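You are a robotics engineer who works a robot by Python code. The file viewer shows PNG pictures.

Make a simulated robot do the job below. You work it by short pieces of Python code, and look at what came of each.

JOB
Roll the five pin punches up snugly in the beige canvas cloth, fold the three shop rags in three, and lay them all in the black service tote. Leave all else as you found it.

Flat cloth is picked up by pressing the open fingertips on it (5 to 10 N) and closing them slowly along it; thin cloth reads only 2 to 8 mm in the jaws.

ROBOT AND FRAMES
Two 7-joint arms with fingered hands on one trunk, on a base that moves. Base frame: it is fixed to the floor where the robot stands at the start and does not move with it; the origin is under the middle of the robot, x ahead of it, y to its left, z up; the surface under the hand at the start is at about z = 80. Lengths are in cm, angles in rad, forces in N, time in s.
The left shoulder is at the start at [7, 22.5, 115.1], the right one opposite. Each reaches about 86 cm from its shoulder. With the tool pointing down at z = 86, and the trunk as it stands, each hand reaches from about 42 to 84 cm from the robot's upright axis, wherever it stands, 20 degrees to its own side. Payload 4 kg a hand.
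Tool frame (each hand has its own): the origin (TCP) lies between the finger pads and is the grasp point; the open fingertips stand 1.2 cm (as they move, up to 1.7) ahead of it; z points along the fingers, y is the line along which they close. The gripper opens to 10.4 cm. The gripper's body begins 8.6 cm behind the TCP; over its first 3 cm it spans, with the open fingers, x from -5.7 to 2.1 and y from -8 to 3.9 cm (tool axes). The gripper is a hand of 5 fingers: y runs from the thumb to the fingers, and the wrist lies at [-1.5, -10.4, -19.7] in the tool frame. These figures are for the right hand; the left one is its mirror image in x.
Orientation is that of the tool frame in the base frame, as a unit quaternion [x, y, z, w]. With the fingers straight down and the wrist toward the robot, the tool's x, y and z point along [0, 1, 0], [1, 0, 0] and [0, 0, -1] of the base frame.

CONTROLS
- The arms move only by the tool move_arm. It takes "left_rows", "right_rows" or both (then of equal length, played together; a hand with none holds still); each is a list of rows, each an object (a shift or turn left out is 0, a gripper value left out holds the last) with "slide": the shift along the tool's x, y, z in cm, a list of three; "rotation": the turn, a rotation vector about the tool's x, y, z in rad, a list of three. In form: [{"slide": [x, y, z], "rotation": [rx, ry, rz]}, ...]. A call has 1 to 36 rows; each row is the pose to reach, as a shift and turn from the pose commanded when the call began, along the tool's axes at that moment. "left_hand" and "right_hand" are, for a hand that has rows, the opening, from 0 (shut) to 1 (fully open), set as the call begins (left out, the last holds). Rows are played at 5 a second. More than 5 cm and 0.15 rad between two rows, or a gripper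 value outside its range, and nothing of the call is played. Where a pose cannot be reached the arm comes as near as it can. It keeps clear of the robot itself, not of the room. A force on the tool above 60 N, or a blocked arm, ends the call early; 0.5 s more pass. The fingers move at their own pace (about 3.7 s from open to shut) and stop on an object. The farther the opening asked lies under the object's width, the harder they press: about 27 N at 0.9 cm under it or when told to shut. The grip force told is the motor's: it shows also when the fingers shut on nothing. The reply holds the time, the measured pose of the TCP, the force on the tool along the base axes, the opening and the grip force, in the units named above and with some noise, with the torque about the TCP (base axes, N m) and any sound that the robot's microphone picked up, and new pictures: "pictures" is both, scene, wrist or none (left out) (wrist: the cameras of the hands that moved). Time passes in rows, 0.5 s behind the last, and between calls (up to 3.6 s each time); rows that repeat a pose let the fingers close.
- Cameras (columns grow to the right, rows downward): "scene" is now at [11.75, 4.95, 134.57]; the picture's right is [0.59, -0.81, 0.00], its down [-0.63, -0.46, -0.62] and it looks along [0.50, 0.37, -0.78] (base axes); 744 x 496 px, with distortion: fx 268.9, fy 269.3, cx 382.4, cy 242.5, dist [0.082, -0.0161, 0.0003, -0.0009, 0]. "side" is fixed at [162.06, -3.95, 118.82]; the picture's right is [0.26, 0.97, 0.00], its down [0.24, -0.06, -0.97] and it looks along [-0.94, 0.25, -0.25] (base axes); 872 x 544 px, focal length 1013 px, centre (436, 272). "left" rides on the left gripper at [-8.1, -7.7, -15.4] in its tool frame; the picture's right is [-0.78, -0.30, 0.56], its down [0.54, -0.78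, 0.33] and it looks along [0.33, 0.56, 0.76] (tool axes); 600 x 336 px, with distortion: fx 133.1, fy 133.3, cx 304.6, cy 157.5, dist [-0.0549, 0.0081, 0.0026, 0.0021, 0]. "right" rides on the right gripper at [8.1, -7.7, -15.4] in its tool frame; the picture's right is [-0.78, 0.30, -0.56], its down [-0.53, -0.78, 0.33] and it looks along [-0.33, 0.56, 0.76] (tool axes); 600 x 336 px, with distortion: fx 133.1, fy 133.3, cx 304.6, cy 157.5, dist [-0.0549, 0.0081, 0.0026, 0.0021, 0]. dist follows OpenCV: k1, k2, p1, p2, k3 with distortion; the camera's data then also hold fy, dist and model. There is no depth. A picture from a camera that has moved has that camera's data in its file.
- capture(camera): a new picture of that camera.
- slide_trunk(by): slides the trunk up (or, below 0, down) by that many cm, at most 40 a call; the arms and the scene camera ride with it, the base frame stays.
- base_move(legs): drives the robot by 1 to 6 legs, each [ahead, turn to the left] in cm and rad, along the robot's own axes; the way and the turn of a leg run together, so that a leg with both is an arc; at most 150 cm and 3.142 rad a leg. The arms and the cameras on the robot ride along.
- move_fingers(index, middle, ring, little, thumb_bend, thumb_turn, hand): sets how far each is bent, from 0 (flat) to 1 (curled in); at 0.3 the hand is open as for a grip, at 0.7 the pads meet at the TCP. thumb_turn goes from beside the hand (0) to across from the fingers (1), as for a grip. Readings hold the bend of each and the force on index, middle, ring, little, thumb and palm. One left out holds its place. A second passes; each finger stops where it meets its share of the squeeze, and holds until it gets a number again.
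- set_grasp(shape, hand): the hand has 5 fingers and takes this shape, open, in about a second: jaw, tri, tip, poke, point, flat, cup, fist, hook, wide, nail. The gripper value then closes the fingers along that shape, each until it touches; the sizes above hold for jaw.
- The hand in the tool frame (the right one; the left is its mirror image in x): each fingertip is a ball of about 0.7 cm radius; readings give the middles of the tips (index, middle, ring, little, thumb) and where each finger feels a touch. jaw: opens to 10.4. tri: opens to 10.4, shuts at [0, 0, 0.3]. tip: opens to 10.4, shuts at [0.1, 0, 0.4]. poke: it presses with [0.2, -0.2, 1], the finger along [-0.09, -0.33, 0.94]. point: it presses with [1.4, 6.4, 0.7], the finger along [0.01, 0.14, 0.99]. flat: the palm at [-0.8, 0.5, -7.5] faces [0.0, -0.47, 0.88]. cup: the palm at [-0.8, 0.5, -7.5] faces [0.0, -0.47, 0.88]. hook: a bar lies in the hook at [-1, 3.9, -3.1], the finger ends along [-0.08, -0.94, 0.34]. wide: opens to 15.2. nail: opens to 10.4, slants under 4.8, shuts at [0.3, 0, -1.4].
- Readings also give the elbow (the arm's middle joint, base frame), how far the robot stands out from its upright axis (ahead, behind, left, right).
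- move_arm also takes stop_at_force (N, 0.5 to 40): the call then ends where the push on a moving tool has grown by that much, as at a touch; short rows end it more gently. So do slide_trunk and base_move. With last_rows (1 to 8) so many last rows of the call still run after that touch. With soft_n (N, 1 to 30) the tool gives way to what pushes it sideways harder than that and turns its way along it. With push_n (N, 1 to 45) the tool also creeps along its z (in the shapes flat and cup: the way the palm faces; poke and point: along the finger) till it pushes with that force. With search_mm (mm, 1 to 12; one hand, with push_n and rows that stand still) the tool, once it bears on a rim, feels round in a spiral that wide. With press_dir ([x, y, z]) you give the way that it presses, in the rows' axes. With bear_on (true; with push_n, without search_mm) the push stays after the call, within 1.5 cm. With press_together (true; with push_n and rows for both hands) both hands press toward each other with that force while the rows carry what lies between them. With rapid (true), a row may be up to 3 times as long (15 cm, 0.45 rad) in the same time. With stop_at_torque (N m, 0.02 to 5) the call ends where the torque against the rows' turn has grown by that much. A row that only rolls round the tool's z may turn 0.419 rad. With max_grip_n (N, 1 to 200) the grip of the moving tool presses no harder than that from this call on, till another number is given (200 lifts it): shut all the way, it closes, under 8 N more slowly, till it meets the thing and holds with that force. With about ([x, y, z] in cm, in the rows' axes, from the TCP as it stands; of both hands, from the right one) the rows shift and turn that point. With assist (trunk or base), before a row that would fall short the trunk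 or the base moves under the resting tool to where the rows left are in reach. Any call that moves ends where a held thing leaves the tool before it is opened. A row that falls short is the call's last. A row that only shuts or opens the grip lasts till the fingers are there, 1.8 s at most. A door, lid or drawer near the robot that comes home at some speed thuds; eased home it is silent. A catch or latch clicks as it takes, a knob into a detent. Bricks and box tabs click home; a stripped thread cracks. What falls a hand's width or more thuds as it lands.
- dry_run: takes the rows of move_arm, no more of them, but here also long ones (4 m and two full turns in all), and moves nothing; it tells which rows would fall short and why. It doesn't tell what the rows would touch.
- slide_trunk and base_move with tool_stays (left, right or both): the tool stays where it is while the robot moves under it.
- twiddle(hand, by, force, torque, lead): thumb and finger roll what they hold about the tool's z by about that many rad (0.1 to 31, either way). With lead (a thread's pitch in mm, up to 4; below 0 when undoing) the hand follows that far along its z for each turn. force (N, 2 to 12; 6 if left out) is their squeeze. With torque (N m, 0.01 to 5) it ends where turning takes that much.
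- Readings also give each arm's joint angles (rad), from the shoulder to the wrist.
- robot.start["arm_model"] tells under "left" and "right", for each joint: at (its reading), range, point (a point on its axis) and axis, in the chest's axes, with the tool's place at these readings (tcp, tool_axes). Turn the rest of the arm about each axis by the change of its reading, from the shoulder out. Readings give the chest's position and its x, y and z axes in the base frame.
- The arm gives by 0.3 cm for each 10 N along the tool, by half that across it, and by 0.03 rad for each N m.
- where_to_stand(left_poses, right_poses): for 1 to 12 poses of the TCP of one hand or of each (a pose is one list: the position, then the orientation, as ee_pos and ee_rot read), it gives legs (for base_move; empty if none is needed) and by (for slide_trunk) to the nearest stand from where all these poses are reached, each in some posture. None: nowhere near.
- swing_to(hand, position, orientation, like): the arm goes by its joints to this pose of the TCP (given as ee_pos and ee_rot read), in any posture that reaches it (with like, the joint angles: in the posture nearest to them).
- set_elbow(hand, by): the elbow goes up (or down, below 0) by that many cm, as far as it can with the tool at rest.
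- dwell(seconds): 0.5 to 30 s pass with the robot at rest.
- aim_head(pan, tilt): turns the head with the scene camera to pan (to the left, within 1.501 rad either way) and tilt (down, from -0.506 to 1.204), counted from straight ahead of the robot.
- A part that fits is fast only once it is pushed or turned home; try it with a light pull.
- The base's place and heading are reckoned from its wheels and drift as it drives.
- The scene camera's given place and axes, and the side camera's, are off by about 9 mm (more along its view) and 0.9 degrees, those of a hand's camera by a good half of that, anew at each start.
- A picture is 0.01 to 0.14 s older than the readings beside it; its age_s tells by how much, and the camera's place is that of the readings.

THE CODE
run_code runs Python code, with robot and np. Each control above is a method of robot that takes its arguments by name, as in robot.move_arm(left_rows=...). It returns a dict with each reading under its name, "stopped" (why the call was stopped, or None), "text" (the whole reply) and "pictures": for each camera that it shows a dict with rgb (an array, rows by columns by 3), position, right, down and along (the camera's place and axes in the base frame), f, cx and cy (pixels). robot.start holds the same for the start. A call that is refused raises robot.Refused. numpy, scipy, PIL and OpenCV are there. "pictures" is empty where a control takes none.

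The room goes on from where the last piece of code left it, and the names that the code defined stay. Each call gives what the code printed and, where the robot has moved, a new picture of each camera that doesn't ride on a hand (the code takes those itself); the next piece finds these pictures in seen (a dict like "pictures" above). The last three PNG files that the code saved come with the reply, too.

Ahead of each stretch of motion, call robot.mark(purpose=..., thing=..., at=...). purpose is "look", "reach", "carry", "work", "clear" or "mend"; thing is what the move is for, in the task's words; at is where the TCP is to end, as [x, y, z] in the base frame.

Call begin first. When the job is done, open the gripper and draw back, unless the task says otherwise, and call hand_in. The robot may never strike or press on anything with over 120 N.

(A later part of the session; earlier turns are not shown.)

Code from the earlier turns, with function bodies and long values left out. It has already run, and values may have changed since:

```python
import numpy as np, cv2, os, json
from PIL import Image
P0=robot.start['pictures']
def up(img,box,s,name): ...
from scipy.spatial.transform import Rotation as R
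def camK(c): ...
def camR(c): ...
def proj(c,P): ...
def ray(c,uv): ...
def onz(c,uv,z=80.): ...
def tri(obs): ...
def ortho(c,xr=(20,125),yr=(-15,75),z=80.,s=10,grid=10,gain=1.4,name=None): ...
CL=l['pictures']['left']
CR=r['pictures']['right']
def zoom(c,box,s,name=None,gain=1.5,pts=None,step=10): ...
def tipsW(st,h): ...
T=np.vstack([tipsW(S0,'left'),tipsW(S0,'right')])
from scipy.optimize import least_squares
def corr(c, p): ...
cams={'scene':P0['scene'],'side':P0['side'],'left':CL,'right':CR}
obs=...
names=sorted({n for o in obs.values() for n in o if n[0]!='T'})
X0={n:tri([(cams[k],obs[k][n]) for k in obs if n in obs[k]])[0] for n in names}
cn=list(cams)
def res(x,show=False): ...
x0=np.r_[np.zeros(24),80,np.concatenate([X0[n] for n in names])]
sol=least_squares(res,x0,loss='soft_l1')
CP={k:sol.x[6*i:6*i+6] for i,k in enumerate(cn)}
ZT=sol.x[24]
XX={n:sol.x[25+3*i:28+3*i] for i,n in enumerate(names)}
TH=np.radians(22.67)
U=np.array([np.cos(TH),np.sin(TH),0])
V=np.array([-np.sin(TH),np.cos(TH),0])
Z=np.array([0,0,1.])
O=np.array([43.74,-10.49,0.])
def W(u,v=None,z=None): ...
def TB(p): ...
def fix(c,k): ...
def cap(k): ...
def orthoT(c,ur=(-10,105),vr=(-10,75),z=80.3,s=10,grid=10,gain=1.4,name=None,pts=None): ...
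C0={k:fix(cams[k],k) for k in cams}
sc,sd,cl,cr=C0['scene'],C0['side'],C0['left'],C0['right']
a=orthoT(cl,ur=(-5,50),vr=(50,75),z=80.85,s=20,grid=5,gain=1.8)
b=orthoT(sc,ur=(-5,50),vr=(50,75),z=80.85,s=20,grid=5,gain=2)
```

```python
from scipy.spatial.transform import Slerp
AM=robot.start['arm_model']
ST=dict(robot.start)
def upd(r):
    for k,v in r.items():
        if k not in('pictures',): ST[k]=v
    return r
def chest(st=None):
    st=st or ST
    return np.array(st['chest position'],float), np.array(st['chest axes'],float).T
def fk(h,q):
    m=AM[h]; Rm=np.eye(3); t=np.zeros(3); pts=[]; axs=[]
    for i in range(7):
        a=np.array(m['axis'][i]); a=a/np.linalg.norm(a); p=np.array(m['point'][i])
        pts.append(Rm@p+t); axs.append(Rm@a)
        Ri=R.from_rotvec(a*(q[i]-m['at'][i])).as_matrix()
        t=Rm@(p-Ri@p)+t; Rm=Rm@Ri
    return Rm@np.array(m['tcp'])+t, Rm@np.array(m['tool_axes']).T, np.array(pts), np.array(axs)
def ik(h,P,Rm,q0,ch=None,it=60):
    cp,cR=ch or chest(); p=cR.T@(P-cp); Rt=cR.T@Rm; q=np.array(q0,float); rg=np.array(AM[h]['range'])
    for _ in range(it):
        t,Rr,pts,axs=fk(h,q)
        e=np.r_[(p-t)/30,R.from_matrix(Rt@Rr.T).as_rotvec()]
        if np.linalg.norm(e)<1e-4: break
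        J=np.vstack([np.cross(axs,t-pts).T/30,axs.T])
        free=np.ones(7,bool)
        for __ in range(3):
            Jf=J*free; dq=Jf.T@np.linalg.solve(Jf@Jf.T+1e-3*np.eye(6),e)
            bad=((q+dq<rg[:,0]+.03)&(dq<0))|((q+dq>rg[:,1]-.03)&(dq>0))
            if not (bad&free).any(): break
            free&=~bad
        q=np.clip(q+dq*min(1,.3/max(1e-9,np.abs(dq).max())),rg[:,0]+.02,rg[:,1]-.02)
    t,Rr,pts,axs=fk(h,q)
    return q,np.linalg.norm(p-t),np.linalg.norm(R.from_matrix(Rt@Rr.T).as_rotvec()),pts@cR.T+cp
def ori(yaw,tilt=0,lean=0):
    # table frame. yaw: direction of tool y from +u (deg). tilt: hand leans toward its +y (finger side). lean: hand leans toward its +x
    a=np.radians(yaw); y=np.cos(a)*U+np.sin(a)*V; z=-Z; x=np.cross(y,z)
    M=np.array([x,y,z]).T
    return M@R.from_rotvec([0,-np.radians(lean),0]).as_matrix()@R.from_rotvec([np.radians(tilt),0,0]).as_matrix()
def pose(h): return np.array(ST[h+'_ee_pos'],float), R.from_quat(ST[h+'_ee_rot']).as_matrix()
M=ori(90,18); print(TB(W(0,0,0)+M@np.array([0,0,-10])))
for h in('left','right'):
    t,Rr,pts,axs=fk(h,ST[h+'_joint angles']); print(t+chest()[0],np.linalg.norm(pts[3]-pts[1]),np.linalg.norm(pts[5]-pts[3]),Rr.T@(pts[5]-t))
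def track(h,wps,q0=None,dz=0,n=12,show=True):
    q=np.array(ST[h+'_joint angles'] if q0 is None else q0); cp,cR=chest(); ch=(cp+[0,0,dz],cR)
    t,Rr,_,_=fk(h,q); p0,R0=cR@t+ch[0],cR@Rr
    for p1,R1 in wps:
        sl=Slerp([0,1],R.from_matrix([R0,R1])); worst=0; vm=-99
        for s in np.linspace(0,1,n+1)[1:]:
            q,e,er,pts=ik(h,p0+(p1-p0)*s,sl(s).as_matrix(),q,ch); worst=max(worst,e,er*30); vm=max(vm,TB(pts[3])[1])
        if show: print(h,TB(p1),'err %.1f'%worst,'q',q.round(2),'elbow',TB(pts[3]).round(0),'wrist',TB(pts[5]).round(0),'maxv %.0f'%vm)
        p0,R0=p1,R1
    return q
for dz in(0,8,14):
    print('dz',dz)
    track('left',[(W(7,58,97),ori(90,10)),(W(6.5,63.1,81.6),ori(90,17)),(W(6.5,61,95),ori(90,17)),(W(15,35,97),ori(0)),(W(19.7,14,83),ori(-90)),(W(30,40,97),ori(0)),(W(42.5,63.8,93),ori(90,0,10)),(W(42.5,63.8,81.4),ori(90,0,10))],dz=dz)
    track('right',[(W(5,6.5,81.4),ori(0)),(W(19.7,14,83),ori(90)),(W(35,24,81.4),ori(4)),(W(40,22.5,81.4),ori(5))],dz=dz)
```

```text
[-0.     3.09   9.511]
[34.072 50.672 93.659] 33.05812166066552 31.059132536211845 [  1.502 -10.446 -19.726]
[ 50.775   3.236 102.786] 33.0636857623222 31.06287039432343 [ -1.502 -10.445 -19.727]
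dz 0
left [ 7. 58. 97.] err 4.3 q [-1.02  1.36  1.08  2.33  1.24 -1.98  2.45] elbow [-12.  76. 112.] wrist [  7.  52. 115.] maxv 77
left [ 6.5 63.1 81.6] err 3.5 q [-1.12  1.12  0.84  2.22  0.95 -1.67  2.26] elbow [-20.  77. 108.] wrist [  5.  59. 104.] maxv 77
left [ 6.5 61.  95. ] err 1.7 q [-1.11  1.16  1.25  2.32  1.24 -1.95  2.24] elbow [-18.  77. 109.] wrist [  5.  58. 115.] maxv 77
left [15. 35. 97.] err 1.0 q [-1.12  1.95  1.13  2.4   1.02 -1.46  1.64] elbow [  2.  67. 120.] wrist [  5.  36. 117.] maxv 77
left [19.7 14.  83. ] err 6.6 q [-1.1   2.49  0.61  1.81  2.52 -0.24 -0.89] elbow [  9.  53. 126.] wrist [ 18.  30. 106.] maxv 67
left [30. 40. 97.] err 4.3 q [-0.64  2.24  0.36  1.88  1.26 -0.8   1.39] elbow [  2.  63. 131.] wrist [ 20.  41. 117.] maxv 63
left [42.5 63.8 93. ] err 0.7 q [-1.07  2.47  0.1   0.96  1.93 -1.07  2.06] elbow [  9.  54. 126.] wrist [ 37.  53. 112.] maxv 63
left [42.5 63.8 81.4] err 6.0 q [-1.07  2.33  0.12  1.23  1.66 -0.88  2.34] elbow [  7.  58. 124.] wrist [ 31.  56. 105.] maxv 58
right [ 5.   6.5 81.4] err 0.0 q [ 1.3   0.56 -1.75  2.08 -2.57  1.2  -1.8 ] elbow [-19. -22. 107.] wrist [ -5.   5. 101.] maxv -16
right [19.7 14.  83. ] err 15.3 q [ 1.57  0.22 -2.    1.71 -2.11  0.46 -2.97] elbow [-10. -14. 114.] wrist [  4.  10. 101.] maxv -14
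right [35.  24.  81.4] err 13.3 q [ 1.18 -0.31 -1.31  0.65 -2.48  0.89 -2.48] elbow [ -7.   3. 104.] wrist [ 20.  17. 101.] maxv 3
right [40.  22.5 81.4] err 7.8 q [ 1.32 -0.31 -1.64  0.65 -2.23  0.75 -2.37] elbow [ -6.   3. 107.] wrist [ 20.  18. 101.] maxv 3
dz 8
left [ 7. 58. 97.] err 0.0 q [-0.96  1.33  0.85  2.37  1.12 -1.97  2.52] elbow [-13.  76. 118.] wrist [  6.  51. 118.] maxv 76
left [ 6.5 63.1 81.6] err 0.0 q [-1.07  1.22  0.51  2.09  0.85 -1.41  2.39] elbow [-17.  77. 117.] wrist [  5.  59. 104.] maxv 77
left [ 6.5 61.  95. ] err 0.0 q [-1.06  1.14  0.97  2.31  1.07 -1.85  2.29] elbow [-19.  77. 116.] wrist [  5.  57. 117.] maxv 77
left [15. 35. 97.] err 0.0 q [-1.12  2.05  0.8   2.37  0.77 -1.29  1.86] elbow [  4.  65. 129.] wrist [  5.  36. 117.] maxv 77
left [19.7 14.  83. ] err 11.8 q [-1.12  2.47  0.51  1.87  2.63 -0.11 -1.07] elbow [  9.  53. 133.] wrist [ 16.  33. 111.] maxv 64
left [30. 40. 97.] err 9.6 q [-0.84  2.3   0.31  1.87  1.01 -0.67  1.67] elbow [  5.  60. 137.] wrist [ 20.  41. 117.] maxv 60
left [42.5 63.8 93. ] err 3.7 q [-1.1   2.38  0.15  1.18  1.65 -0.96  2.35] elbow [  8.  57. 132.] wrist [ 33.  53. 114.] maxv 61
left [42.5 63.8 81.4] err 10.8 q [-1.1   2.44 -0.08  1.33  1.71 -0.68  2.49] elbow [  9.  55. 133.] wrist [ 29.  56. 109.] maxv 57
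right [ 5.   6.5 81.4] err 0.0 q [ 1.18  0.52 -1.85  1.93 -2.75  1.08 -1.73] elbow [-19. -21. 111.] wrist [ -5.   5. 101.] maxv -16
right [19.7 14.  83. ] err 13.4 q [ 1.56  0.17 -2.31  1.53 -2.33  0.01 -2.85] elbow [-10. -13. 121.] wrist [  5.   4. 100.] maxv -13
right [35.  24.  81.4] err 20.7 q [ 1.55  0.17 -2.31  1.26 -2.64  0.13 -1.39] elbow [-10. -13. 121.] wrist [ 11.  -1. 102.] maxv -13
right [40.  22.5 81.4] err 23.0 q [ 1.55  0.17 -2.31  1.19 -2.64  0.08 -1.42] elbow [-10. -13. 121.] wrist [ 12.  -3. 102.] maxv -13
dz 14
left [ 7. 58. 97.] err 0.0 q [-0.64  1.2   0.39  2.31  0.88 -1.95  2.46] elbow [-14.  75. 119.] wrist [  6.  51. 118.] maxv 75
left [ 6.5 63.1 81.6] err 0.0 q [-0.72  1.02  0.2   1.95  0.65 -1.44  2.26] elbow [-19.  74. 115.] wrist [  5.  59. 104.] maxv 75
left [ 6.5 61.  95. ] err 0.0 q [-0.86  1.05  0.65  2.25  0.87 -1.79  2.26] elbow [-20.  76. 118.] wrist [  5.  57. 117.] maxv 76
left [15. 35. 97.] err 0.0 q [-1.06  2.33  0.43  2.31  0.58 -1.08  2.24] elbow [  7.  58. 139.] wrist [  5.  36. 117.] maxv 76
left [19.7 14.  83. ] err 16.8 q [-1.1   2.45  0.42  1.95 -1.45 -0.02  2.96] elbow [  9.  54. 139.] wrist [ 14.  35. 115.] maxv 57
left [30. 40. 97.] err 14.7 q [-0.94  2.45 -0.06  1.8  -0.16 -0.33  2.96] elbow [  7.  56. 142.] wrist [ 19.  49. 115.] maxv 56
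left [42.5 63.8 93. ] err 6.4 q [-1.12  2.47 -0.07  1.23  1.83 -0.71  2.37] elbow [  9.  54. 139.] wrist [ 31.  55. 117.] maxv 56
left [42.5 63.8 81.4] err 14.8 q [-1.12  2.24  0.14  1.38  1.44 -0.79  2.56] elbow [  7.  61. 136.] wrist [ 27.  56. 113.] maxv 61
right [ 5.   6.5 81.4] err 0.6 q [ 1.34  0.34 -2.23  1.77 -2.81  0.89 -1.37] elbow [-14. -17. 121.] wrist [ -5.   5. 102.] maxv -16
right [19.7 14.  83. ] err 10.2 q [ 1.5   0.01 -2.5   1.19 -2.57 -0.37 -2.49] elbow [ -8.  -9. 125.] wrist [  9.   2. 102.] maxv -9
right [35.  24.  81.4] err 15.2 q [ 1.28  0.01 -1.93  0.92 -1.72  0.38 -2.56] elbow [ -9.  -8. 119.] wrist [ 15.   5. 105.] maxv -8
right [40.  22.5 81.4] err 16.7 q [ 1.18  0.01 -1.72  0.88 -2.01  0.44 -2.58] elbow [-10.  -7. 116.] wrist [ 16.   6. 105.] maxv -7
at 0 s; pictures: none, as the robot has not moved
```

```python
WR={'left':np.array([1.502,-10.446,-19.726]),'right':np.array([-1.502,-10.446,-19.726])}
def posture(h,P,Rm,sw,ch=None,q0=None):
    # sw: elbow swing (deg) from straight down, positive outward. returns q, elbow, wrist, margin
    cp,cR=ch or chest(); s=1 if h=='left' else -1
    S=np.array(AM[h]['point'][1]); w=cR.T@(P+Rm@WR[h]-cp); d=w-S; L=np.linalg.norm(d); a,b=33.06,31.06
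    if L>63.6 or L<21: return None
    n=d/L; dn=np.array([0,0,-1.])+np.array([-.3,0,0]); dn-=n*(dn@n); dn/=np.linalg.norm(dn); out=np.cross(n,dn)*s
    x=(a*a-b*b+L*L)/(2*L); r=np.sqrt(max(a*a-x*x,0)); E=S+n*x+r*(np.cos(np.radians(sw))*dn+np.sin(np.radians(sw))*out)
    Rt=cR.T@Rm; rg=np.array(AM[h]['range'])
    def f1(q4):
        _,_,pts,_=fk(h,np.r_[q4,0,0,0]); return np.r_[pts[3]-E,pts[5]-w]
    e=(E-S)/a; g=np.array([np.arctan2(e[0],-e[2]),np.arcsin(np.clip(s*e[1],-1,1)),0,1.5])
    q4=least_squares(f1,np.clip(g,[-3,-1.5,-3,.05],[3.1,1.6,3,2.9]),bounds=([-3.2,-1.6,-3.2,0],[3.2,1.65,3.2,3])).x
    best=None
    for g in ([0,-1,0],[1.5,1,-1.5],[-1.5,1,1.5],[2.5,1,0],[-2.5,1,0]):
        r_=least_squares(lambda q3:R.from_matrix(Rt@fk(h,np.r_[q4,q3])[1].T).as_rotvec(),g)
        if r_.cost<1e-6: best=r_.x; break
    if best is None: return None
    wrap=lambda v:(v+np.pi)%(2*np.pi)-np.pi
    c=[np.r_[q4,wrap(best)],np.r_[q4,wrap(np.array([best[0]+np.pi,-best[1],best[2]+np.pi]))]]
    q0=np.array(ST[h+'_joint angles'] if q0 is None else q0)
    q=[k for k in c if k[5]*q0[5]>=0][0]
    return q,cR@E+cp,cR@w+cp,float(np.min(np.r_[q-rg[:,0],rg[:,1]-q]))
def scan(h,P,Rm,ch=None,sws=(-30,0,25,50,75,100),q0=None):
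    print(h,TB(P).round(1))
    for sw in sws:
        o=posture(h,P,Rm,sw,ch,q0)
        print('   ',sw,None if o is None else (o[0].round(2),'el',TB(o[1]).round(0),'m %.2f'%o[3]))
ch=(chest()[0]+[8,0,10],chest()[1])
scan('left',W(7,58,97),ori(90,10),ch); scan('left',W(6.5,63.1,81.6),ori(90,17),ch); scan('left',W(19.7,14,83),ori(-90),ch); scan('left',W(42.5,63.8,81.4),ori(90),ch);scan('left',W(35,24,81.4),ori(4),ch)
scan('right',W(5,6.5,81.4),ori(0),ch); scan('right',W(19.7,14,83),ori(90),ch); scan('right',W(35,24,81.4),ori(4),ch)
```

```text
left [ 7. 58. 97.]
    -30 (array([ 0.27, -0.12,  0.98,  2.55, -0.82, -2.12,  0.36]), 'el', array([-5., 36., 94.]), 'm -0.11')
    0 (array([-0.1 ,  0.19,  0.79,  2.55, -0.34, -2.41,  0.92]), 'el', array([-13.,  49.,  93.]), 'm -0.40')
    25 (array([-0.4 ,  0.49,  0.73,  2.55,  0.25, -2.43,  1.57]), 'el', array([-16.,  61.,  98.]), 'm -0.42')
    50 (array([-0.74,  0.79,  0.77,  2.55,  0.7 , -2.23,  2.09]), 'el', array([-17.,  69., 108.]), 'm -0.22')
    75 (array([-1.27,  1.05,  1.03,  2.55,  0.96, -1.91,  2.42]), 'el', array([-15.,  74., 120.]), 'm -0.12')
    100 (array([-2.15,  1.14,  1.67,  2.55,  1.08, -1.54,  2.64]), 'el', array([-11.,  74., 132.]), 'm -1.00')
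left [ 6.5 63.1 81.6]
    -30 (array([ 0.1 , -0.21,  1.28,  2.17, -0.38, -1.7 ,  0.56]), 'el', array([-12.,  35.,  93.]), 'm 0.19')
    0 (array([-0.3 , -0.01,  0.96,  2.17, -0.07, -1.81,  1.03]), 'el', array([-21.,  46.,  93.]), 'm 0.20')
    25 (array([-0.58,  0.23,  0.76,  2.17,  0.21, -1.78,  1.43]), 'el', array([-25.,  56.,  98.]), 'm 0.23')
    50 (array([-0.84,  0.52,  0.63,  2.17,  0.45, -1.65,  1.81]), 'el', array([-25.,  65., 105.]), 'm 0.31')
    75 (array([-1.11,  0.83,  0.58,  2.17,  0.63, -1.44,  2.15]), 'el', array([-21.,  72., 114.]), 'm 0.04')
    100 (array([-1.51,  1.14,  0.69,  2.17,  0.73, -1.19,  2.47]), 'el', array([-14.,  75., 123.]), 'm -0.36')
left [19.7 14.  83. ]
    -30 (array([ 0.28, -0.4 ,  0.33,  1.72,  0.18, -1.77, -1.39]), 'el', array([-9., 26., 96.]), 'm -0.00')
    0 (array([ 0.22, -0.03, -0.04,  1.72,  0.56, -1.62, -1.01]), 'el', array([-6., 37., 93.]), 'm 0.38')
    25 (array([ 0.29,  0.29, -0.35,  1.72,  0.82, -1.4 , -0.75]), 'el', array([-0., 45., 95.]), 'm 0.60')
    50 (array([ 0.47,  0.56, -0.73,  1.72,  1.03, -1.13, -0.53]), 'el', array([  6.,  51., 100.]), 'm 0.80')
    75 (array([ 0.8 ,  0.74, -1.23,  1.72,  1.21, -0.83, -0.36]), 'el', array([ 12.,  54., 108.]), 'm 0.80')
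    100 (array([ 1.24,  0.76, -1.83,  1.72,  1.37, -0.5 , -0.21]), 'el', array([ 16.,  52., 116.]), 'm 0.74')
left [42.5 63.8 81.4]
    -30 (array([ 0.78,  0.32,  0.76,  0.75, -0.95, -1.34,  1.31]), 'el', array([ 12.,  43., 104.]), 'm 0.67')
    0 (array([ 0.68,  0.48,  0.31,  0.75, -0.49, -1.47,  1.46]), 'el', array([ 10.,  48., 104.]), 'm 0.54')
    25 (array([ 0.66,  0.63, -0.09,  0.75, -0.1 , -1.51,  1.62]), 'el', array([ 10.,  52., 105.]), 'm 0.49')
    50 (array([ 0.72,  0.78, -0.54,  0.75,  0.3 , -1.5 ,  1.78]), 'el', array([ 11.,  56., 108.]), 'm 0.51')
    75 (array([ 0.89,  0.89, -1.07,  0.75,  0.68, -1.42,  1.93]), 'el', array([ 12.,  57., 112.]), 'm 0.59')
    100 (array([ 1.13,  0.92, -1.67,  0.75,  1.07, -1.29,  2.04]), 'el', array([ 14.,  57., 116.]), 'm 0.72')
left [35.  24.  81.4]
    -30 (array([ 0.36, -0.36,  0.39,  1.57, -0.53, -1.13,  0.11]), 'el', array([-6., 27., 97.]), 'm 0.04')
    0 (array([ 0.3 , -0.01, -0.01,  1.57, -0.3 , -1.29,  0.48]), 'el', array([-3., 37., 94.]), 'm 0.39')
    25 (array([ 0.35,  0.28, -0.34,  1.57, -0.08, -1.34,  0.8 ]), 'el', array([ 1., 45., 96.]), 'm 0.66')
    50 (array([ 0.51,  0.54, -0.73,  1.57,  0.15, -1.33,  1.12]), 'el', array([  7.,  50., 101.]), 'm 0.67')
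    75 (array([ 0.82,  0.71, -1.23,  1.57,  0.36, -1.25,  1.44]), 'el', array([ 12.,  52., 108.]), 'm 0.76')
    100 (array([ 1.21,  0.73, -1.81,  1.57,  0.55, -1.11,  1.75]), 'el', array([ 16.,  51., 116.]), 'm 0.76')
right [ 5.   6.5 81.4]
    -30 (array([-0.37, -0.45, -0.23,  2.09,  2.91,  1.18,  2.68]), 'el', array([-34.,  17.,  97.]), 'm -0.05')
    0 (array([-0.22, -0.04, -0.48,  2.09,  2.99,  1.27, -3.12]), 'el', array([-35.,   4.,  93.]), 'm -0.12')
    25 (array([-0.01,  0.26, -0.74,  2.09,  3.08,  1.31, -2.72]), 'el', array([-33.,  -7.,  93.]), 'm -0.21')
    50 (array([ 0.31,  0.49, -1.1 ,  2.09, -3.11,  1.32, -2.32]), 'el', array([-27., -17.,  97.]), 'm -0.25')
    75 (array([ 0.72,  0.58, -1.55,  2.09, -3.01,  1.29, -1.92]), 'el', array([-20., -22., 103.]), 'm -0.15')
    100 (array([ 1.14,  0.5 , -2.  ,  2.09, -2.94,  1.22, -1.52]), 'el', array([-12., -23., 112.]), 'm -0.08')
right [19.7 14.  83. ]
    -30 (array([ 0.56, -0.59,  0.18,  1.07, -3.1 ,  1.77,  1.39]), 'el', array([ -9.,  10., 103.]), 'm -0.24')
    0 (array([ 0.57, -0.33, -0.27,  1.07, -2.61,  1.69,  1.66]), 'el', array([-10.,   3., 100.]), 'm 0.07')
    25 (array([ 0.67, -0.14, -0.63,  1.07, -2.23,  1.54,  1.83]), 'el', array([ -9.,  -3., 101.]), 'm 0.26')
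    50 (array([ 0.83,  0.01, -1.  ,  1.07, -1.87,  1.34,  1.94]), 'el', array([ -7.,  -8., 104.]), 'm 0.41')
    75 (array([ 1.03,  0.09, -1.39,  1.07, -1.51,  1.11,  1.97]), 'el', array([ -5., -12., 108.]), 'm 0.49')
    100 (array([ 1.24,  0.08, -1.79,  1.07, -1.1 ,  0.89,  1.9 ]), 'el', array([ -3., -13., 114.]), 'm 0.48')
right [35.  24.  81.4]
    -30 None
    0 None
    25 None
    50 None
    75 None
    100 None
at 0 s; pictures: none, as the robot has not moved
```

```python
for dz in (12,20):
    ch=(chest()[0]+[8,0,dz],chest()[1]); print('dz',dz)
    for P,M in [(W(6.5,62,91),ori(90,17)),(W(12,40,92),ori(90,17)),(W(19.7,14,83),ori(90)),(W(19.7,14,83),ori(90,12)),(W(42.5,63.8,81.4),ori(90))]:
        scan('left',P,M,ch,sws=(0,25,50,75))
qn=[0,0,0,1,0,-1,0]
scan('right',W(2,-14,112),ori(0),ch,q0=qn)
```

```text
dz 12
left [ 6.5 62.  91. ]
    0 (array([-0.24,  0.08,  0.99,  2.34, -0.06, -2.08,  0.99]), 'el', array([-18.,  48.,  95.]), 'm -0.08')
    25 (array([-0.56,  0.32,  0.85,  2.34,  0.3 , -2.03,  1.45]), 'el', array([-23.,  58., 100.]), 'm -0.03')
    50 (array([-0.87,  0.58,  0.79,  2.34,  0.6 , -1.85,  1.85]), 'el', array([-24.,  67., 109.]), 'm 0.16')
    75 (array([-1.25,  0.85,  0.85,  2.34,  0.79, -1.59,  2.17]), 'el', array([-21.,  73., 119.]), 'm -0.10')
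left [12. 40. 92.]
    0 (array([-0.03,  0.04,  0.14,  2.36, -0.43, -2.37,  1.52]), 'el', array([-12.,  43.,  94.]), 'm -0.36')
    25 (array([-0.05,  0.43, -0.05,  2.36,  0.17, -2.43,  2.13]), 'el', array([-8., 54., 97.]), 'm -0.42')
    50 (array([ 0.03,  0.81, -0.29,  2.36,  0.68, -2.25,  2.65]), 'el', array([ -2.,  62., 104.]), 'm -0.25')
    75 (array([ 0.39,  1.15, -0.79,  2.36,  0.99, -1.94,  2.97]), 'el', array([  4.,  66., 114.]), 'm 0.03')
left [19.7 14.  83. ]
    0 (array([ 0.46, -0.31, -0.31,  1.19, -0.65, -2.15,  2.17]), 'el', array([ -3.,  26., 100.]), 'm -0.14')
    25 (array([ 0.58, -0.1 , -0.65,  1.19, -0.12, -2.24,  2.45]), 'el', array([  2.,  30., 101.]), 'm -0.23')
    50 (array([ 0.75,  0.06, -1.02,  1.19,  0.42, -2.2 ,  2.76]), 'el', array([  8.,  33., 104.]), 'm -0.20')
    75 (array([ 0.97,  0.14, -1.41,  1.19,  0.91, -2.05,  2.99]), 'el', array([ 13.,  33., 109.]), 'm -0.04')
left [19.7 14.  83. ]
    0 (array([ 0.39, -0.24, -0.29,  1.39, -0.49, -2.1 ,  2.15]), 'el', array([-4., 28., 98.]), 'm -0.10')
    25 (array([ 0.51, -0.  , -0.62,  1.39,  0.02, -2.17,  2.48]), 'el', array([ 2., 34., 99.]), 'm -0.16')
    50 (array([ 0.7 ,  0.19, -0.98,  1.39,  0.53, -2.09,  2.81]), 'el', array([  8.,  37., 103.]), 'm -0.08')
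    75 (array([ 0.96,  0.29, -1.39,  1.39,  0.95, -1.9 ,  3.04]), 'el', array([ 14.,  38., 109.]), 'm -0.04')
left [42.5 63.8 81.4]
    0 (array([ 0.69,  0.48,  0.3 ,  0.67, -0.49, -1.4 ,  1.5 ]), 'el', array([ 11.,  48., 106.]), 'm 0.61')
    25 (array([ 0.68,  0.61, -0.11,  0.67, -0.1 , -1.44,  1.64]), 'el', array([ 11.,  52., 107.]), 'm 0.56')
    50 (array([ 0.74,  0.74, -0.56,  0.67,  0.29, -1.43,  1.79]), 'el', array([ 11.,  54., 110.]), 'm 0.58')
    75 (array([ 0.88,  0.84, -1.08,  0.67,  0.68, -1.36,  1.92]), 'el', array([ 12.,  56., 113.]), 'm 0.63')
dz 20
left [ 6.5 62.  91. ]
    0 (array([-0.31, -0.03,  0.92,  2.18, -0.08, -1.79,  1.06]), 'el', array([-22.,  46., 103.]), 'm 0.21')
    25 (array([-0.59,  0.23,  0.72,  2.18,  0.19, -1.77,  1.47]), 'el', array([-26.,  56., 108.]), 'm 0.24')
    50 (array([-0.83,  0.53,  0.59,  2.18,  0.43, -1.65,  1.85]), 'el', array([-25.,  65., 115.]), 'm 0.32')
    75 (array([-1.09,  0.85,  0.53,  2.18,  0.6 , -1.45,  2.19]), 'el', array([-21.,  72., 124.]), 'm 0.07')
left [12. 40. 92.]
    0 (array([-0.18,  0.01,  0.14,  2.2 , -0.34, -2.09,  1.67]), 'el', array([-17.,  44., 102.]), 'm -0.08')
    25 (array([-0.19,  0.39, -0.08,  2.2 ,  0.08, -2.14,  2.13]), 'el', array([-13.,  54., 105.]), 'm -0.13')
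    50 (array([-0.09,  0.76, -0.36,  2.2 ,  0.48, -2.03,  2.58]), 'el', array([ -6.,  62., 111.]), 'm -0.02')
    75 (array([ 0.26,  1.07, -0.87,  2.2 ,  0.77, -1.79,  2.92]), 'el', array([  2.,  65., 119.]), 'm 0.08')
left [19.7 14.  83. ]
    0 (array([ 0.48, -0.3 , -0.29,  0.91, -0.58, -1.92,  2.32]), 'el', array([ -3.,  26., 108.]), 'm 0.09')
    25 (array([ 0.57, -0.13, -0.67,  0.91, -0.11, -1.99,  2.52]), 'el', array([  1.,  29., 109.]), 'm 0.02')
    50 (array([ 0.71, -0.01, -1.05,  0.91,  0.36, -1.96,  2.73]), 'el', array([  6.,  31., 111.]), 'm 0.05')
    75 (array([ 0.88,  0.04, -1.45,  0.91,  0.81, -1.85,  2.9 ]), 'el', array([ 10.,  31., 114.]), 'm 0.10')
left [19.7 14.  83. ]
    0 (array([ 0.37, -0.23, -0.28,  1.17, -0.44, -1.88,  2.26]), 'el', array([ -5.,  29., 106.]), 'm 0.13')
    25 (array([ 0.47, -0.02, -0.64,  1.17,  0.01, -1.93,  2.51]), 'el', array([  1.,  33., 106.]), 'm 0.08')
    50 (array([ 0.64,  0.14, -1.02,  1.17,  0.45, -1.87,  2.77]), 'el', array([  6.,  36., 109.]), 'm 0.14')
    75 (array([ 0.87,  0.22, -1.43,  1.17,  0.86, -1.72,  2.97]), 'el', array([ 11.,  37., 114.]), 'm 0.04')
left [42.5 63.8 81.4]
    0 None
    25 None
    50 None
    75 None
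right [  2. -14. 112.]
    -30 (array([ 0.45, -0.33,  0.42,  2.38, -0.03, -2.19, -0.8 ]), 'el', array([-13.,   3., 108.]), 'm -0.19')
    0 (array([ 0.31,  0.12,  0.17,  2.38,  0.45, -2.09, -0.22]), 'el', array([-22.,  -8., 105.]), 'm -0.08')
    25 (array([ 0.28,  0.51, -0.01,  2.38,  0.74, -1.85,  0.15]), 'el', array([-28., -19., 108.]), 'm 0.14')
    50 (array([ 0.35,  0.9 , -0.25,  2.38,  0.91, -1.54,  0.43]), 'el', array([-33., -27., 116.]), 'm 0.14')
    75 (array([ 0.76,  1.24, -0.82,  2.38,  1.  , -1.2 ,  0.67]), 'el', array([-34., -32., 127.]), 'm 0.14')
    100 (array([ 2.09,  1.25, -2.28,  2.38,  1.  , -0.85,  0.93]), 'el', array([-33., -33., 140.]), 'm 0.14')
at 0 s; pictures: none, as the robot has not moved
```

```python
def status(r,hs=('left','right')):
    upd(r)
    if r.get('stopped'): print('STOPPED:',r['stopped'])
    for h in hs:
        if h+'_ee_pos' in r:
            print(h,'T',TB(ST[h+'_ee_pos']).round(2),'w',ST[h+'_gripper_width'],'gf',ST[h+'_finger_force'],'F',ST[h+'_wrist_force'],'ff',ST.get(h+'_finger forces'),'el',TB(ST[h+'_elbow']).round(0),'q',np.round(ST[h+'_joint angles'],2))
    known=('time_s','left_','right_','trunk','robot x','stands','chest','head')
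    ex=[ln for ln in r['text'].split('\n') if ln and not ln.startswith(known)]
    if ex: print('  |',' / '.join(ex)[:600])
    return r
def dense(p0,R0,wps,blend=3.):
    # polyline of poses with rounded corners, finely sampled
    Ps=[p0]+[np.array(w[0],float) for w in wps]; Rs=[R0]+[w[1] for w in wps]
    bl=[0]+[(w[2] if len(w)>2 else blend) for w in wps]
    L=[max(np.linalg.norm(Ps[i+1]-Ps[i]),30*R.from_matrix(Rs[i].T@Rs[i+1]).magnitude(),1e-6) for i in range(len(wps))]
    def at(i,s):
        return Ps[i]+(Ps[i+1]-Ps[i])*s, Rs[i]@R.from_rotvec(R.from_matrix(Rs[i].T@Rs[i+1]).as_rotvec()*s).as_matrix()
    b=[0]+[min(bl[i],L[i-1]*.5,L[i]*.5) for i in range(1,len(wps))]+[0]
    out=[]
    for i in range(len(wps)):
        s0,s1=b[i]/L[i],1-b[i+1]/L[i]
        for s in np.linspace(s0,s1,max(2,int(L[i]*(s1-s0)/.25))): out.append(at(i,s))
        if b[i+1]>0:
            for t in np.linspace(0,1,14)[1:-1]:
                a=at(i,s1+(1-s1)*t); c=at(i+1,t*b[i+1]/L[i+1])
                out.append((a[0]+(c[0]-a[0])*t, a[1]@R.from_rotvec(R.from_matrix(a[1].T@c[1]).as_rotvec()*t).as_matrix()))
    return out
def cost(d,step,rot):
    P=np.array([x[0] for x in d]); Q=R.from_matrix(np.array([x[1] for x in d]))
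    c=np.maximum(np.linalg.norm(np.diff(P,axis=0),axis=1)/step,(Q[:-1].inv()*Q[1:]).magnitude()/rot)+1e-9
    return P,Q,np.r_[0,np.cumsum(c)]
def prof(n):
    w=np.ones(n)
    if n>=4: w[0]=.6; w[-1]=.4; w[-2]=.75
    return np.cumsum(w)/w.sum(), w.sum()
def base_pose(h,contact=False):
    p,Rm=pose(h)
    if contact:
        F=Rm.T@np.array(ST[h+'_wrist_force']); p=p-Rm@(F*np.array([.015,.015,.03]))
    return p,Rm
def to_rows(p0,R0,seq): return [dict(slide=[float(x) for x in R0.T@(p-p0)],rotation=[float(x) for x in R.from_matrix(R0.T@M).as_rotvec()]) for p,M in seq]
def plan(wp,step=4.,rot=.14,blend=3.,contact=False,nmin=1,start=None):
    B={h:(start or {}).get(h) or base_pose(h,contact) for h in wp}; D={h:cost(dense(*B[h],wp[h],blend),step,rot) for h in wp}
    need=max(D[h][2][-1] for h in wp); n=max(nmin,int(np.ceil(need)))
    while prof(n)[1]<need-1e-6: n+=1
    seq={}
    for h in wp:
        P,Q,c=D[h]; t=np.clip(prof(n)[0]*c[-1],0,c[-1]); Qs=Slerp(c,Q)(t).as_matrix()
        seq[h]=[(np.array([np.interp(x,c,P[:,k]) for k in range(3)]),Qs[i]) for i,x in enumerate(t)]
    return B,seq,n
LAST={}
def play(B,seq,hand=None,hold=0,dry=False,quiet=False,**kw):
    seq={h:list(s)+[s[-1]]*hold for h,s in seq.items()}; n=len(next(iter(seq.values())))
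    k=int(np.ceil(n/36)); cuts=np.linspace(0,n,k+1).round().astype(int); B=dict(B)
    for j in range(k):
        a={h+'_rows':to_rows(*B[h],seq[h][cuts[j]:cuts[j+1]]) for h in seq}
        if dry:
            print('dry',n,robot.dry_run(**a)['text'][:500]); return
        if hand and j==0:
            for h,v in hand.items(): a[h+'_hand']=float(v)
        r=robot.move_arm(**a,**kw); upd(r)
        B={h:seq[h][cuts[j+1]-1] for h in seq}
        if r.get('stopped'): break
    LAST.update(B)
    if not quiet: status(r,tuple(seq))
    for h in seq:
        e=np.linalg.norm(pose(h)[0]-seq[h][-1][0]); er=R.from_matrix(pose(h)[1].T@seq[h][-1][1]).magnitude()
        if e>.4 or er>.04: print('  off',h,round(e,2),round(er,3))
    return r
def go(left=None,right=None,lh=None,rh=None,step=4.,rot=.14,blend=3.,contact=False,nmin=1,start=None,**kw):
    wp={h:w for h,w in(('left',left),('right',right)) if w is not None}
    B,seq,n=plan(wp,step,rot,blend,contact,nmin,start)
    return play(B,seq,{h:v for h,v in(('left',lh),('right',rh)) if v is not None},**kw)
def mark(purpose,thing,at): robot.mark(purpose=purpose,thing=thing,at=[float(x) for x in at])
def quat(M): return [float(x) for x in R.from_matrix(M).as_quat()]
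mark('reach','pin punch behind the tote',W(6.5,63.1,81.6))
status(robot.slide_trunk(by=20))
status(robot.base_move(legs=[[8,0]]))
print(ST['robot x, y, heading'],ST['chest position'])
Pr=W(2,-14,108); Mr=ori(-10)
o=posture('right',Pr,Mr,35,q0=qn); print(o)
mark('clear','right hand away from the canvas',Pr)
status(robot.swing_to(hand='right',position=[float(x) for x in Pr],orientation=quat(Mr),like=[float(x) for x in o[0]]))
```

```text
left T [ 14.75  60.16 113.57] w 10.35 gf 0.0 F [-1.6, 0.8, -0.3] ff [0.0, 0.1, 0.0, 0.1, 0.0, 0.0] el [-13.  62. 108.] q [-0.    0.58  0.96  2.15  0.94 -1.96 -0.3 ]
right T [ 11.81   9.95 122.62] w 10.38 gf 0.1 F [-2.0, 0.2, 1.5] ff [0.0, 0.0, 0.0, 0.0, 0.0, 0.1] el [-11. -15. 138.] q [ 1.65  0.26 -1.42  1.85 -2.1   1.7  -1.63]
left T [ 22.45  56.94 113.51] w 10.38 gf 0.1 F [-1.6, 0.1, 0.5] ff [0.1, 0.0, 0.0, 0.0, 0.0, 0.0] el [ -5.  59. 108.] q [-0.    0.59  0.96  2.15  0.94 -1.96 -0.3 ]
right T [ 19.56   6.7  122.49] w 10.38 gf 0.1 F [-0.3, 1.3, 0.9] ff [0.1, 0.0, 0.1, 0.0, 0.0, 0.1] el [ -4. -19. 138.] q [ 1.65  0.26 -1.42  1.84 -2.1   1.7  -1.63]
[7.9, 0.22, -0.003] [8.44, 0.03, 135.09]
(array([ 0.163,  0.615, -0.137,  2.399,  0.586, -1.685,  0.374]), array([ 21.69 , -41.303, 108.623]), array([ 41.119, -26.394, 127.726]), 0.11407625834718171)
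left T [ 22.1   57.07 113.64] w 10.38 gf 0.1 F [-0.8, 0.1, 0.4] ff [0.0, 0.1, 0.1, 0.0, 0.1, 0.1] el [ -5.  59. 108.] q [ 0.    0.59  0.96  2.15  0.94 -1.96 -0.3 ]
right T [  1.95 -13.99 107.99] w 10.38 gf 0.1 F [-1.1, 2.9, 0.7] ff [0.0, 0.0, 0.0, 0.0, 0.1, 0.0] el [-33. -23. 112.] q [ 0.21  0.76 -0.24  2.39  0.65 -1.6   0.5 ]
at 10 s; pictures: scene, side
```

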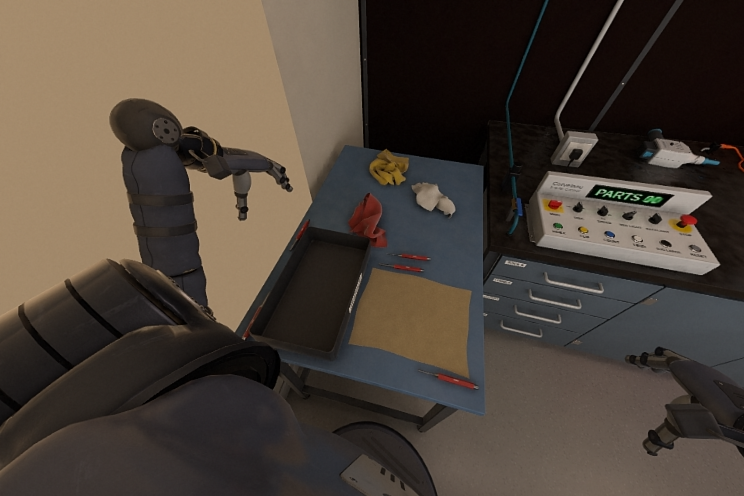

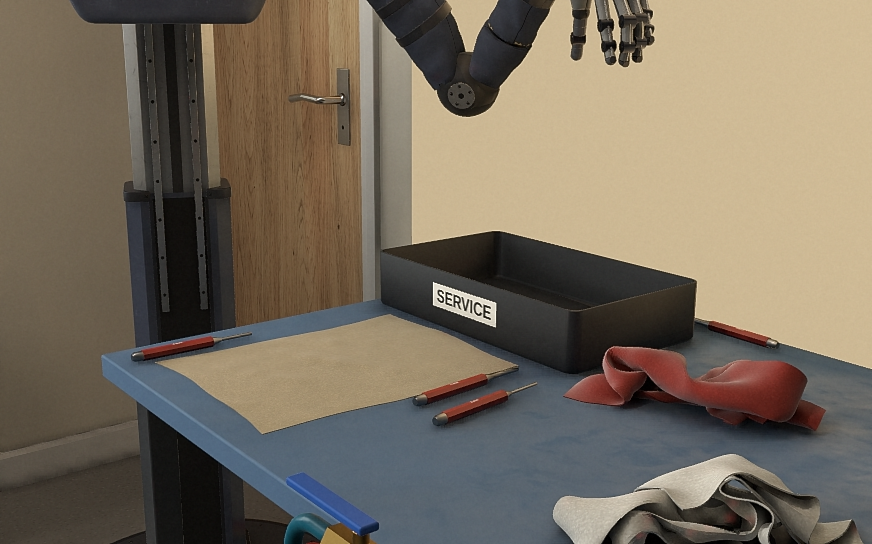

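```python
s1=cap('scene'); l1=cap('left'); sd1=cap('side')
KP=[TB(XX[n]) for n in ('c1','c2','c3','c4','t1','t2','t3','t4')]
orthoT(s1,name='a.png',gain=1.7,pts=KP)
def line_v(c,pts,planes):
    for v in planes:
        d=ray(c,pts); o=np.array(c['position']); t=((O+V*v-o)@V)/(d@V); print(v,[tuple(TB(o+d[i]*t[i]).round(1)[[0,2]]) for i in range(len(pts))])
print('far edge of panel'); line_v(sc,[(290,0),(315,140)],(68,70,72,74)); line_v(s1,[(262,0),(309,180)],(68,70,72,74)); line_v(cl,[(0,20),(245,137)],(68,70,72,74))
zoom(l1,(0,0,600,336),2.4,'b.png',gain=1.2,step=20)
zoom(s1,(200,130,420,440),4,'c.png',gain=2)
```

```text
far edge of panel
68 [(np.float64(59.1), np.float64(117.7)), (np.float64(58.4), np.float64(82.2))]
70 [(np.float64(63.0), np.float64(116.9)), (np.float64(62.3), np.float64(79.7))]
72 [(np.float64(67.0), np.float64(116.0)), (np.float64(66.2), np.float64(77.1))]
74 [(np.float64(70.9), np.float64(115.2)), (np.float64(70.2), np.float64(74.6))]
68 [(np.float64(59.1), np.float64(138.6)), (np.float64(61.0), np.float64(87.9))]
70 [(np.float64(62.5), np.float64(137.8)), (np.float64(64.4), np.float64(84.9))]
72 [(np.float64(65.8), np.float64(137.1)), (np.float64(67.8), np.float64(81.9))]
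74 [(np.float64(69.1), np.float64(136.4)), (np.float64(71.2), np.float64(78.9))]
68 [(np.float64(51.3), np.float64(125.8)), (np.float64(55.9), np.float64(85.5))]
70 [(np.float64(59.0), np.float64(128.6)), (np.float64(64.4), np.float64(81.6))]
72 [(np.float64(66.7), np.float64(131.3)), (np.float64(72.9), np.float64(77.7))]
74 [(np.float64(74.4), np.float64(134.1)), (np.float64(81.4), np.float64(73.8))]
at 10 s; pictures: a.png, b.png, c.png
```

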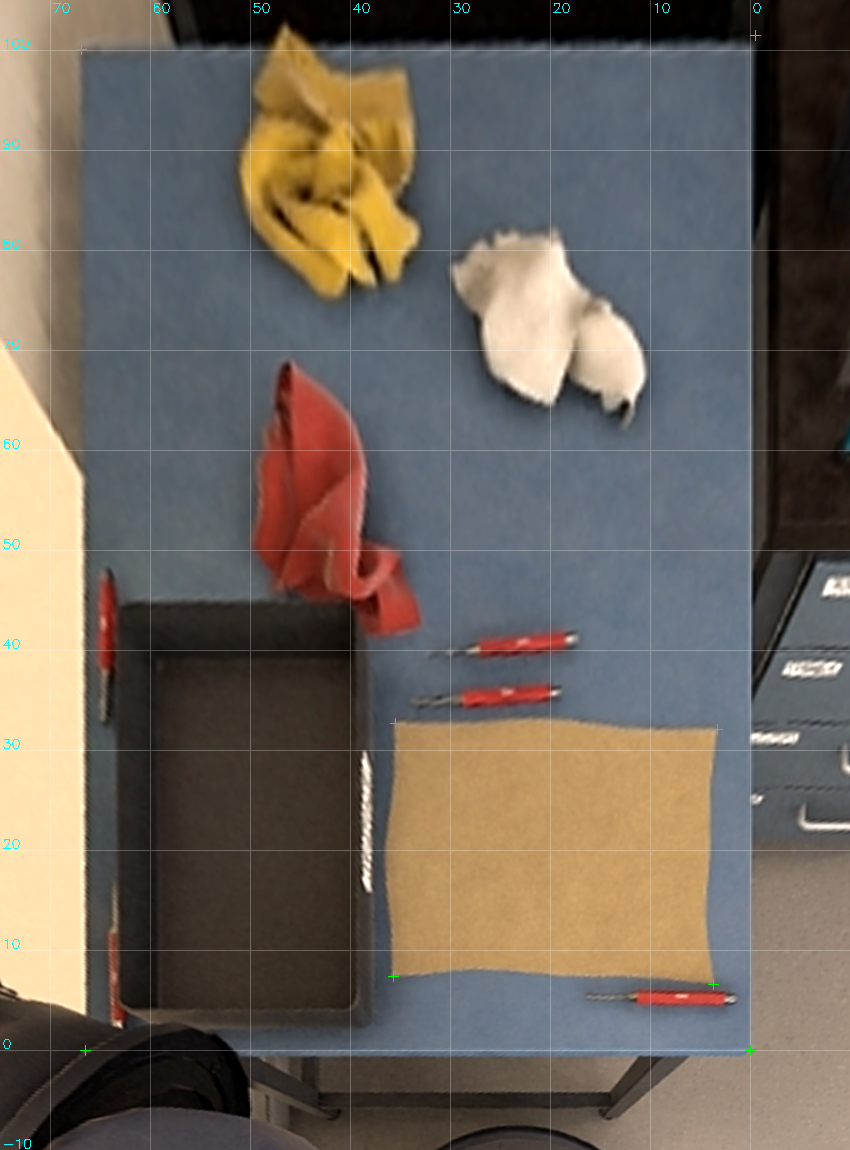

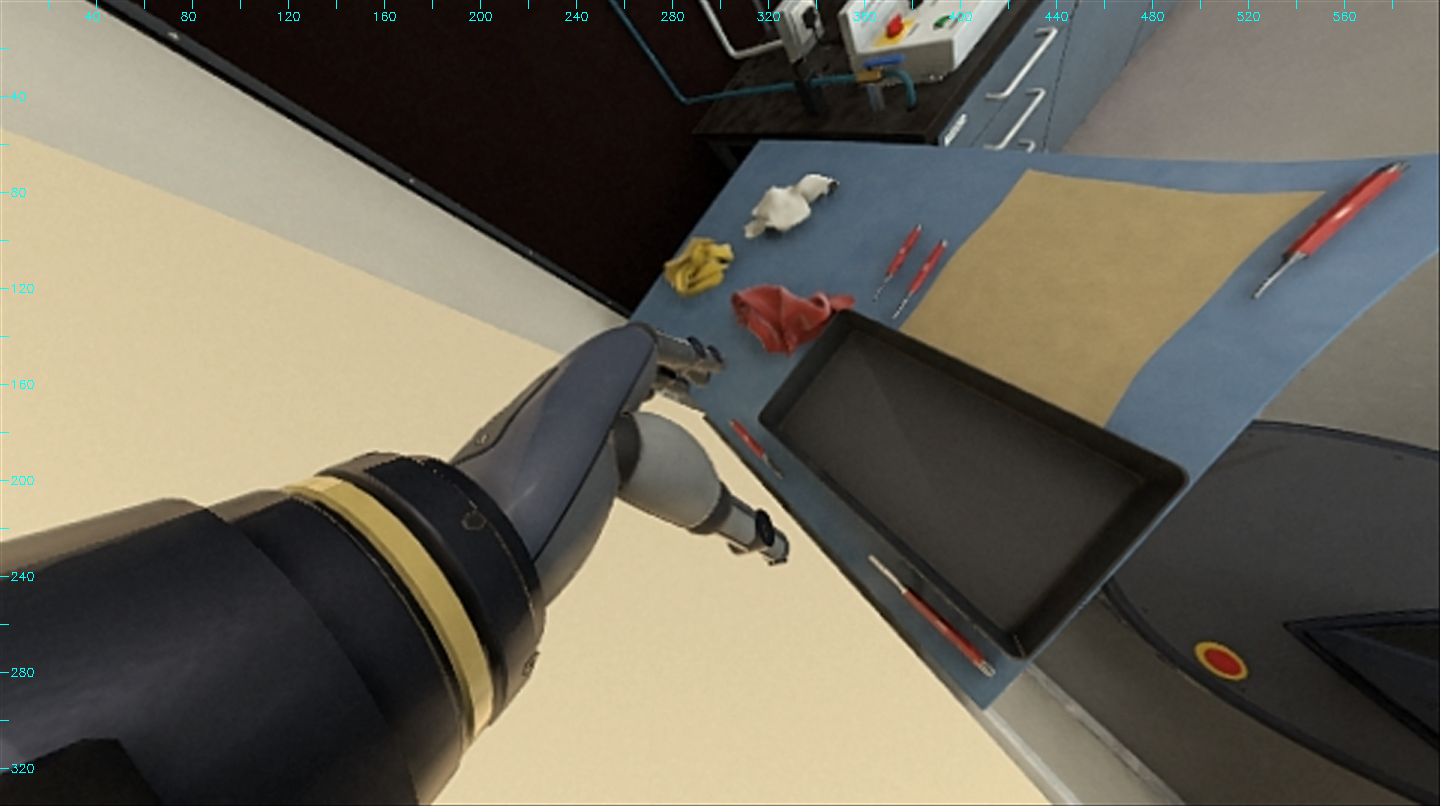

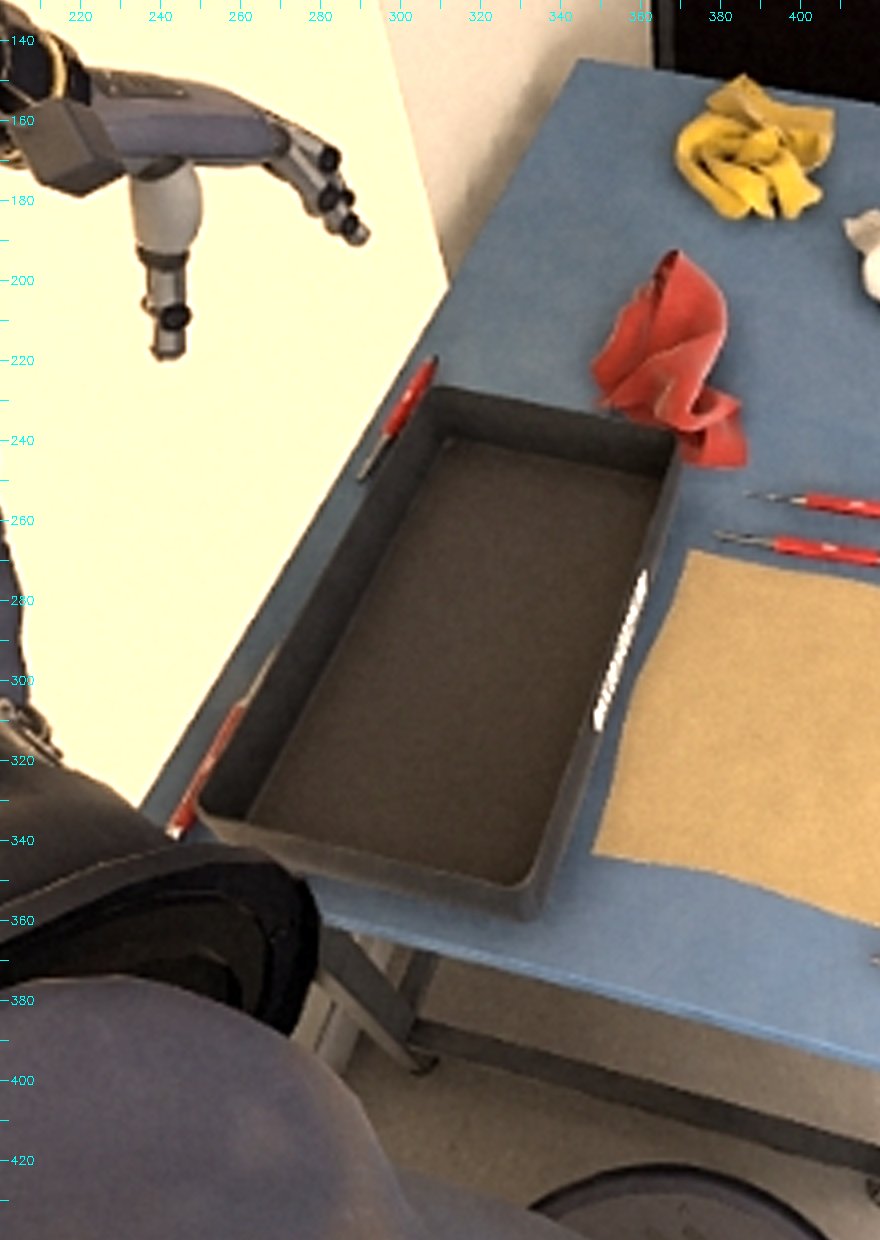

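```python
mark('reach','pin punch behind the tote',W(6.5,63.1,81.6))
r=status(robot.set_grasp(shape='tri',hand='left'),('left',)); print(ST['left_fingertips'],ST['left_bend'])
go(left=[(W(9,56,99),ori(65,6))],lh=0.24,dry=True)
go(left=[(W(9,56,99),ori(65,6))],lh=0.24)
print(ST['left_fingertips'],ST['left_bend'],ST['chest position'])
sd1=cap('side')
zoom(sd1,(440,0,740,260),4,'a.png',gain=1.5,pts=proj(sd1,tipsW(ST,'left')))
```

```text
left T [ 22.09  57.09 113.65] w 10.21 gf 0.0 F [-0.8, -0.1, 0.5] ff [0.0, 0.0, 0.1, 0.0, 0.1, 0.0] el [ -5.  59. 108.] q [ 0.    0.59  0.96  2.15  0.94 -1.96 -0.3 ]
[[-0.88, 5.77, 0.3], [0.93, 5.95, 0.44], [2.46, -0.75, -4.95], [3.63, -0.84, -5.49], [0.04, -5.95, 0.23]] [0.31, 0.3, 0.92, 0.92, 0.3, 0.97]
dry 13 every row is in reach
left fingertips at the last pose, as now bent (base frame): [[31.6, 50.3, 98.1], [29.9, 50.5, 98.0], [28.0, 44.5, 104.1], [26.8, 44.5, 104.6], [30.2, 38.8, 99.4]]
left T [ 9.02 55.98 98.99] w 2.55 gf 0.1 F [-0.9, 0.8, 0.2] ff [0.1, 0.0, 0.0, 0.0, 0.0, 0.0] el [-23.  54. 106.] q [-0.49  0.22  0.56  2.47 -0.07 -1.9   1.12]
  | left joints allow a turn about the tool's z of: [5.061, -0.524]
[[-0.94, 1.96, 0.42], [0.94, 1.83, 0.41], [2.48, -0.72, -5.59], [3.7, -0.82, -6.16], [0.02, -2.01, 0.28]] [0.6, 0.61, 0.95, 0.96, 0.6, 1.0] [8.02, -0.03, 135.11]
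at 14 s; pictures: scene, side, a.png
```

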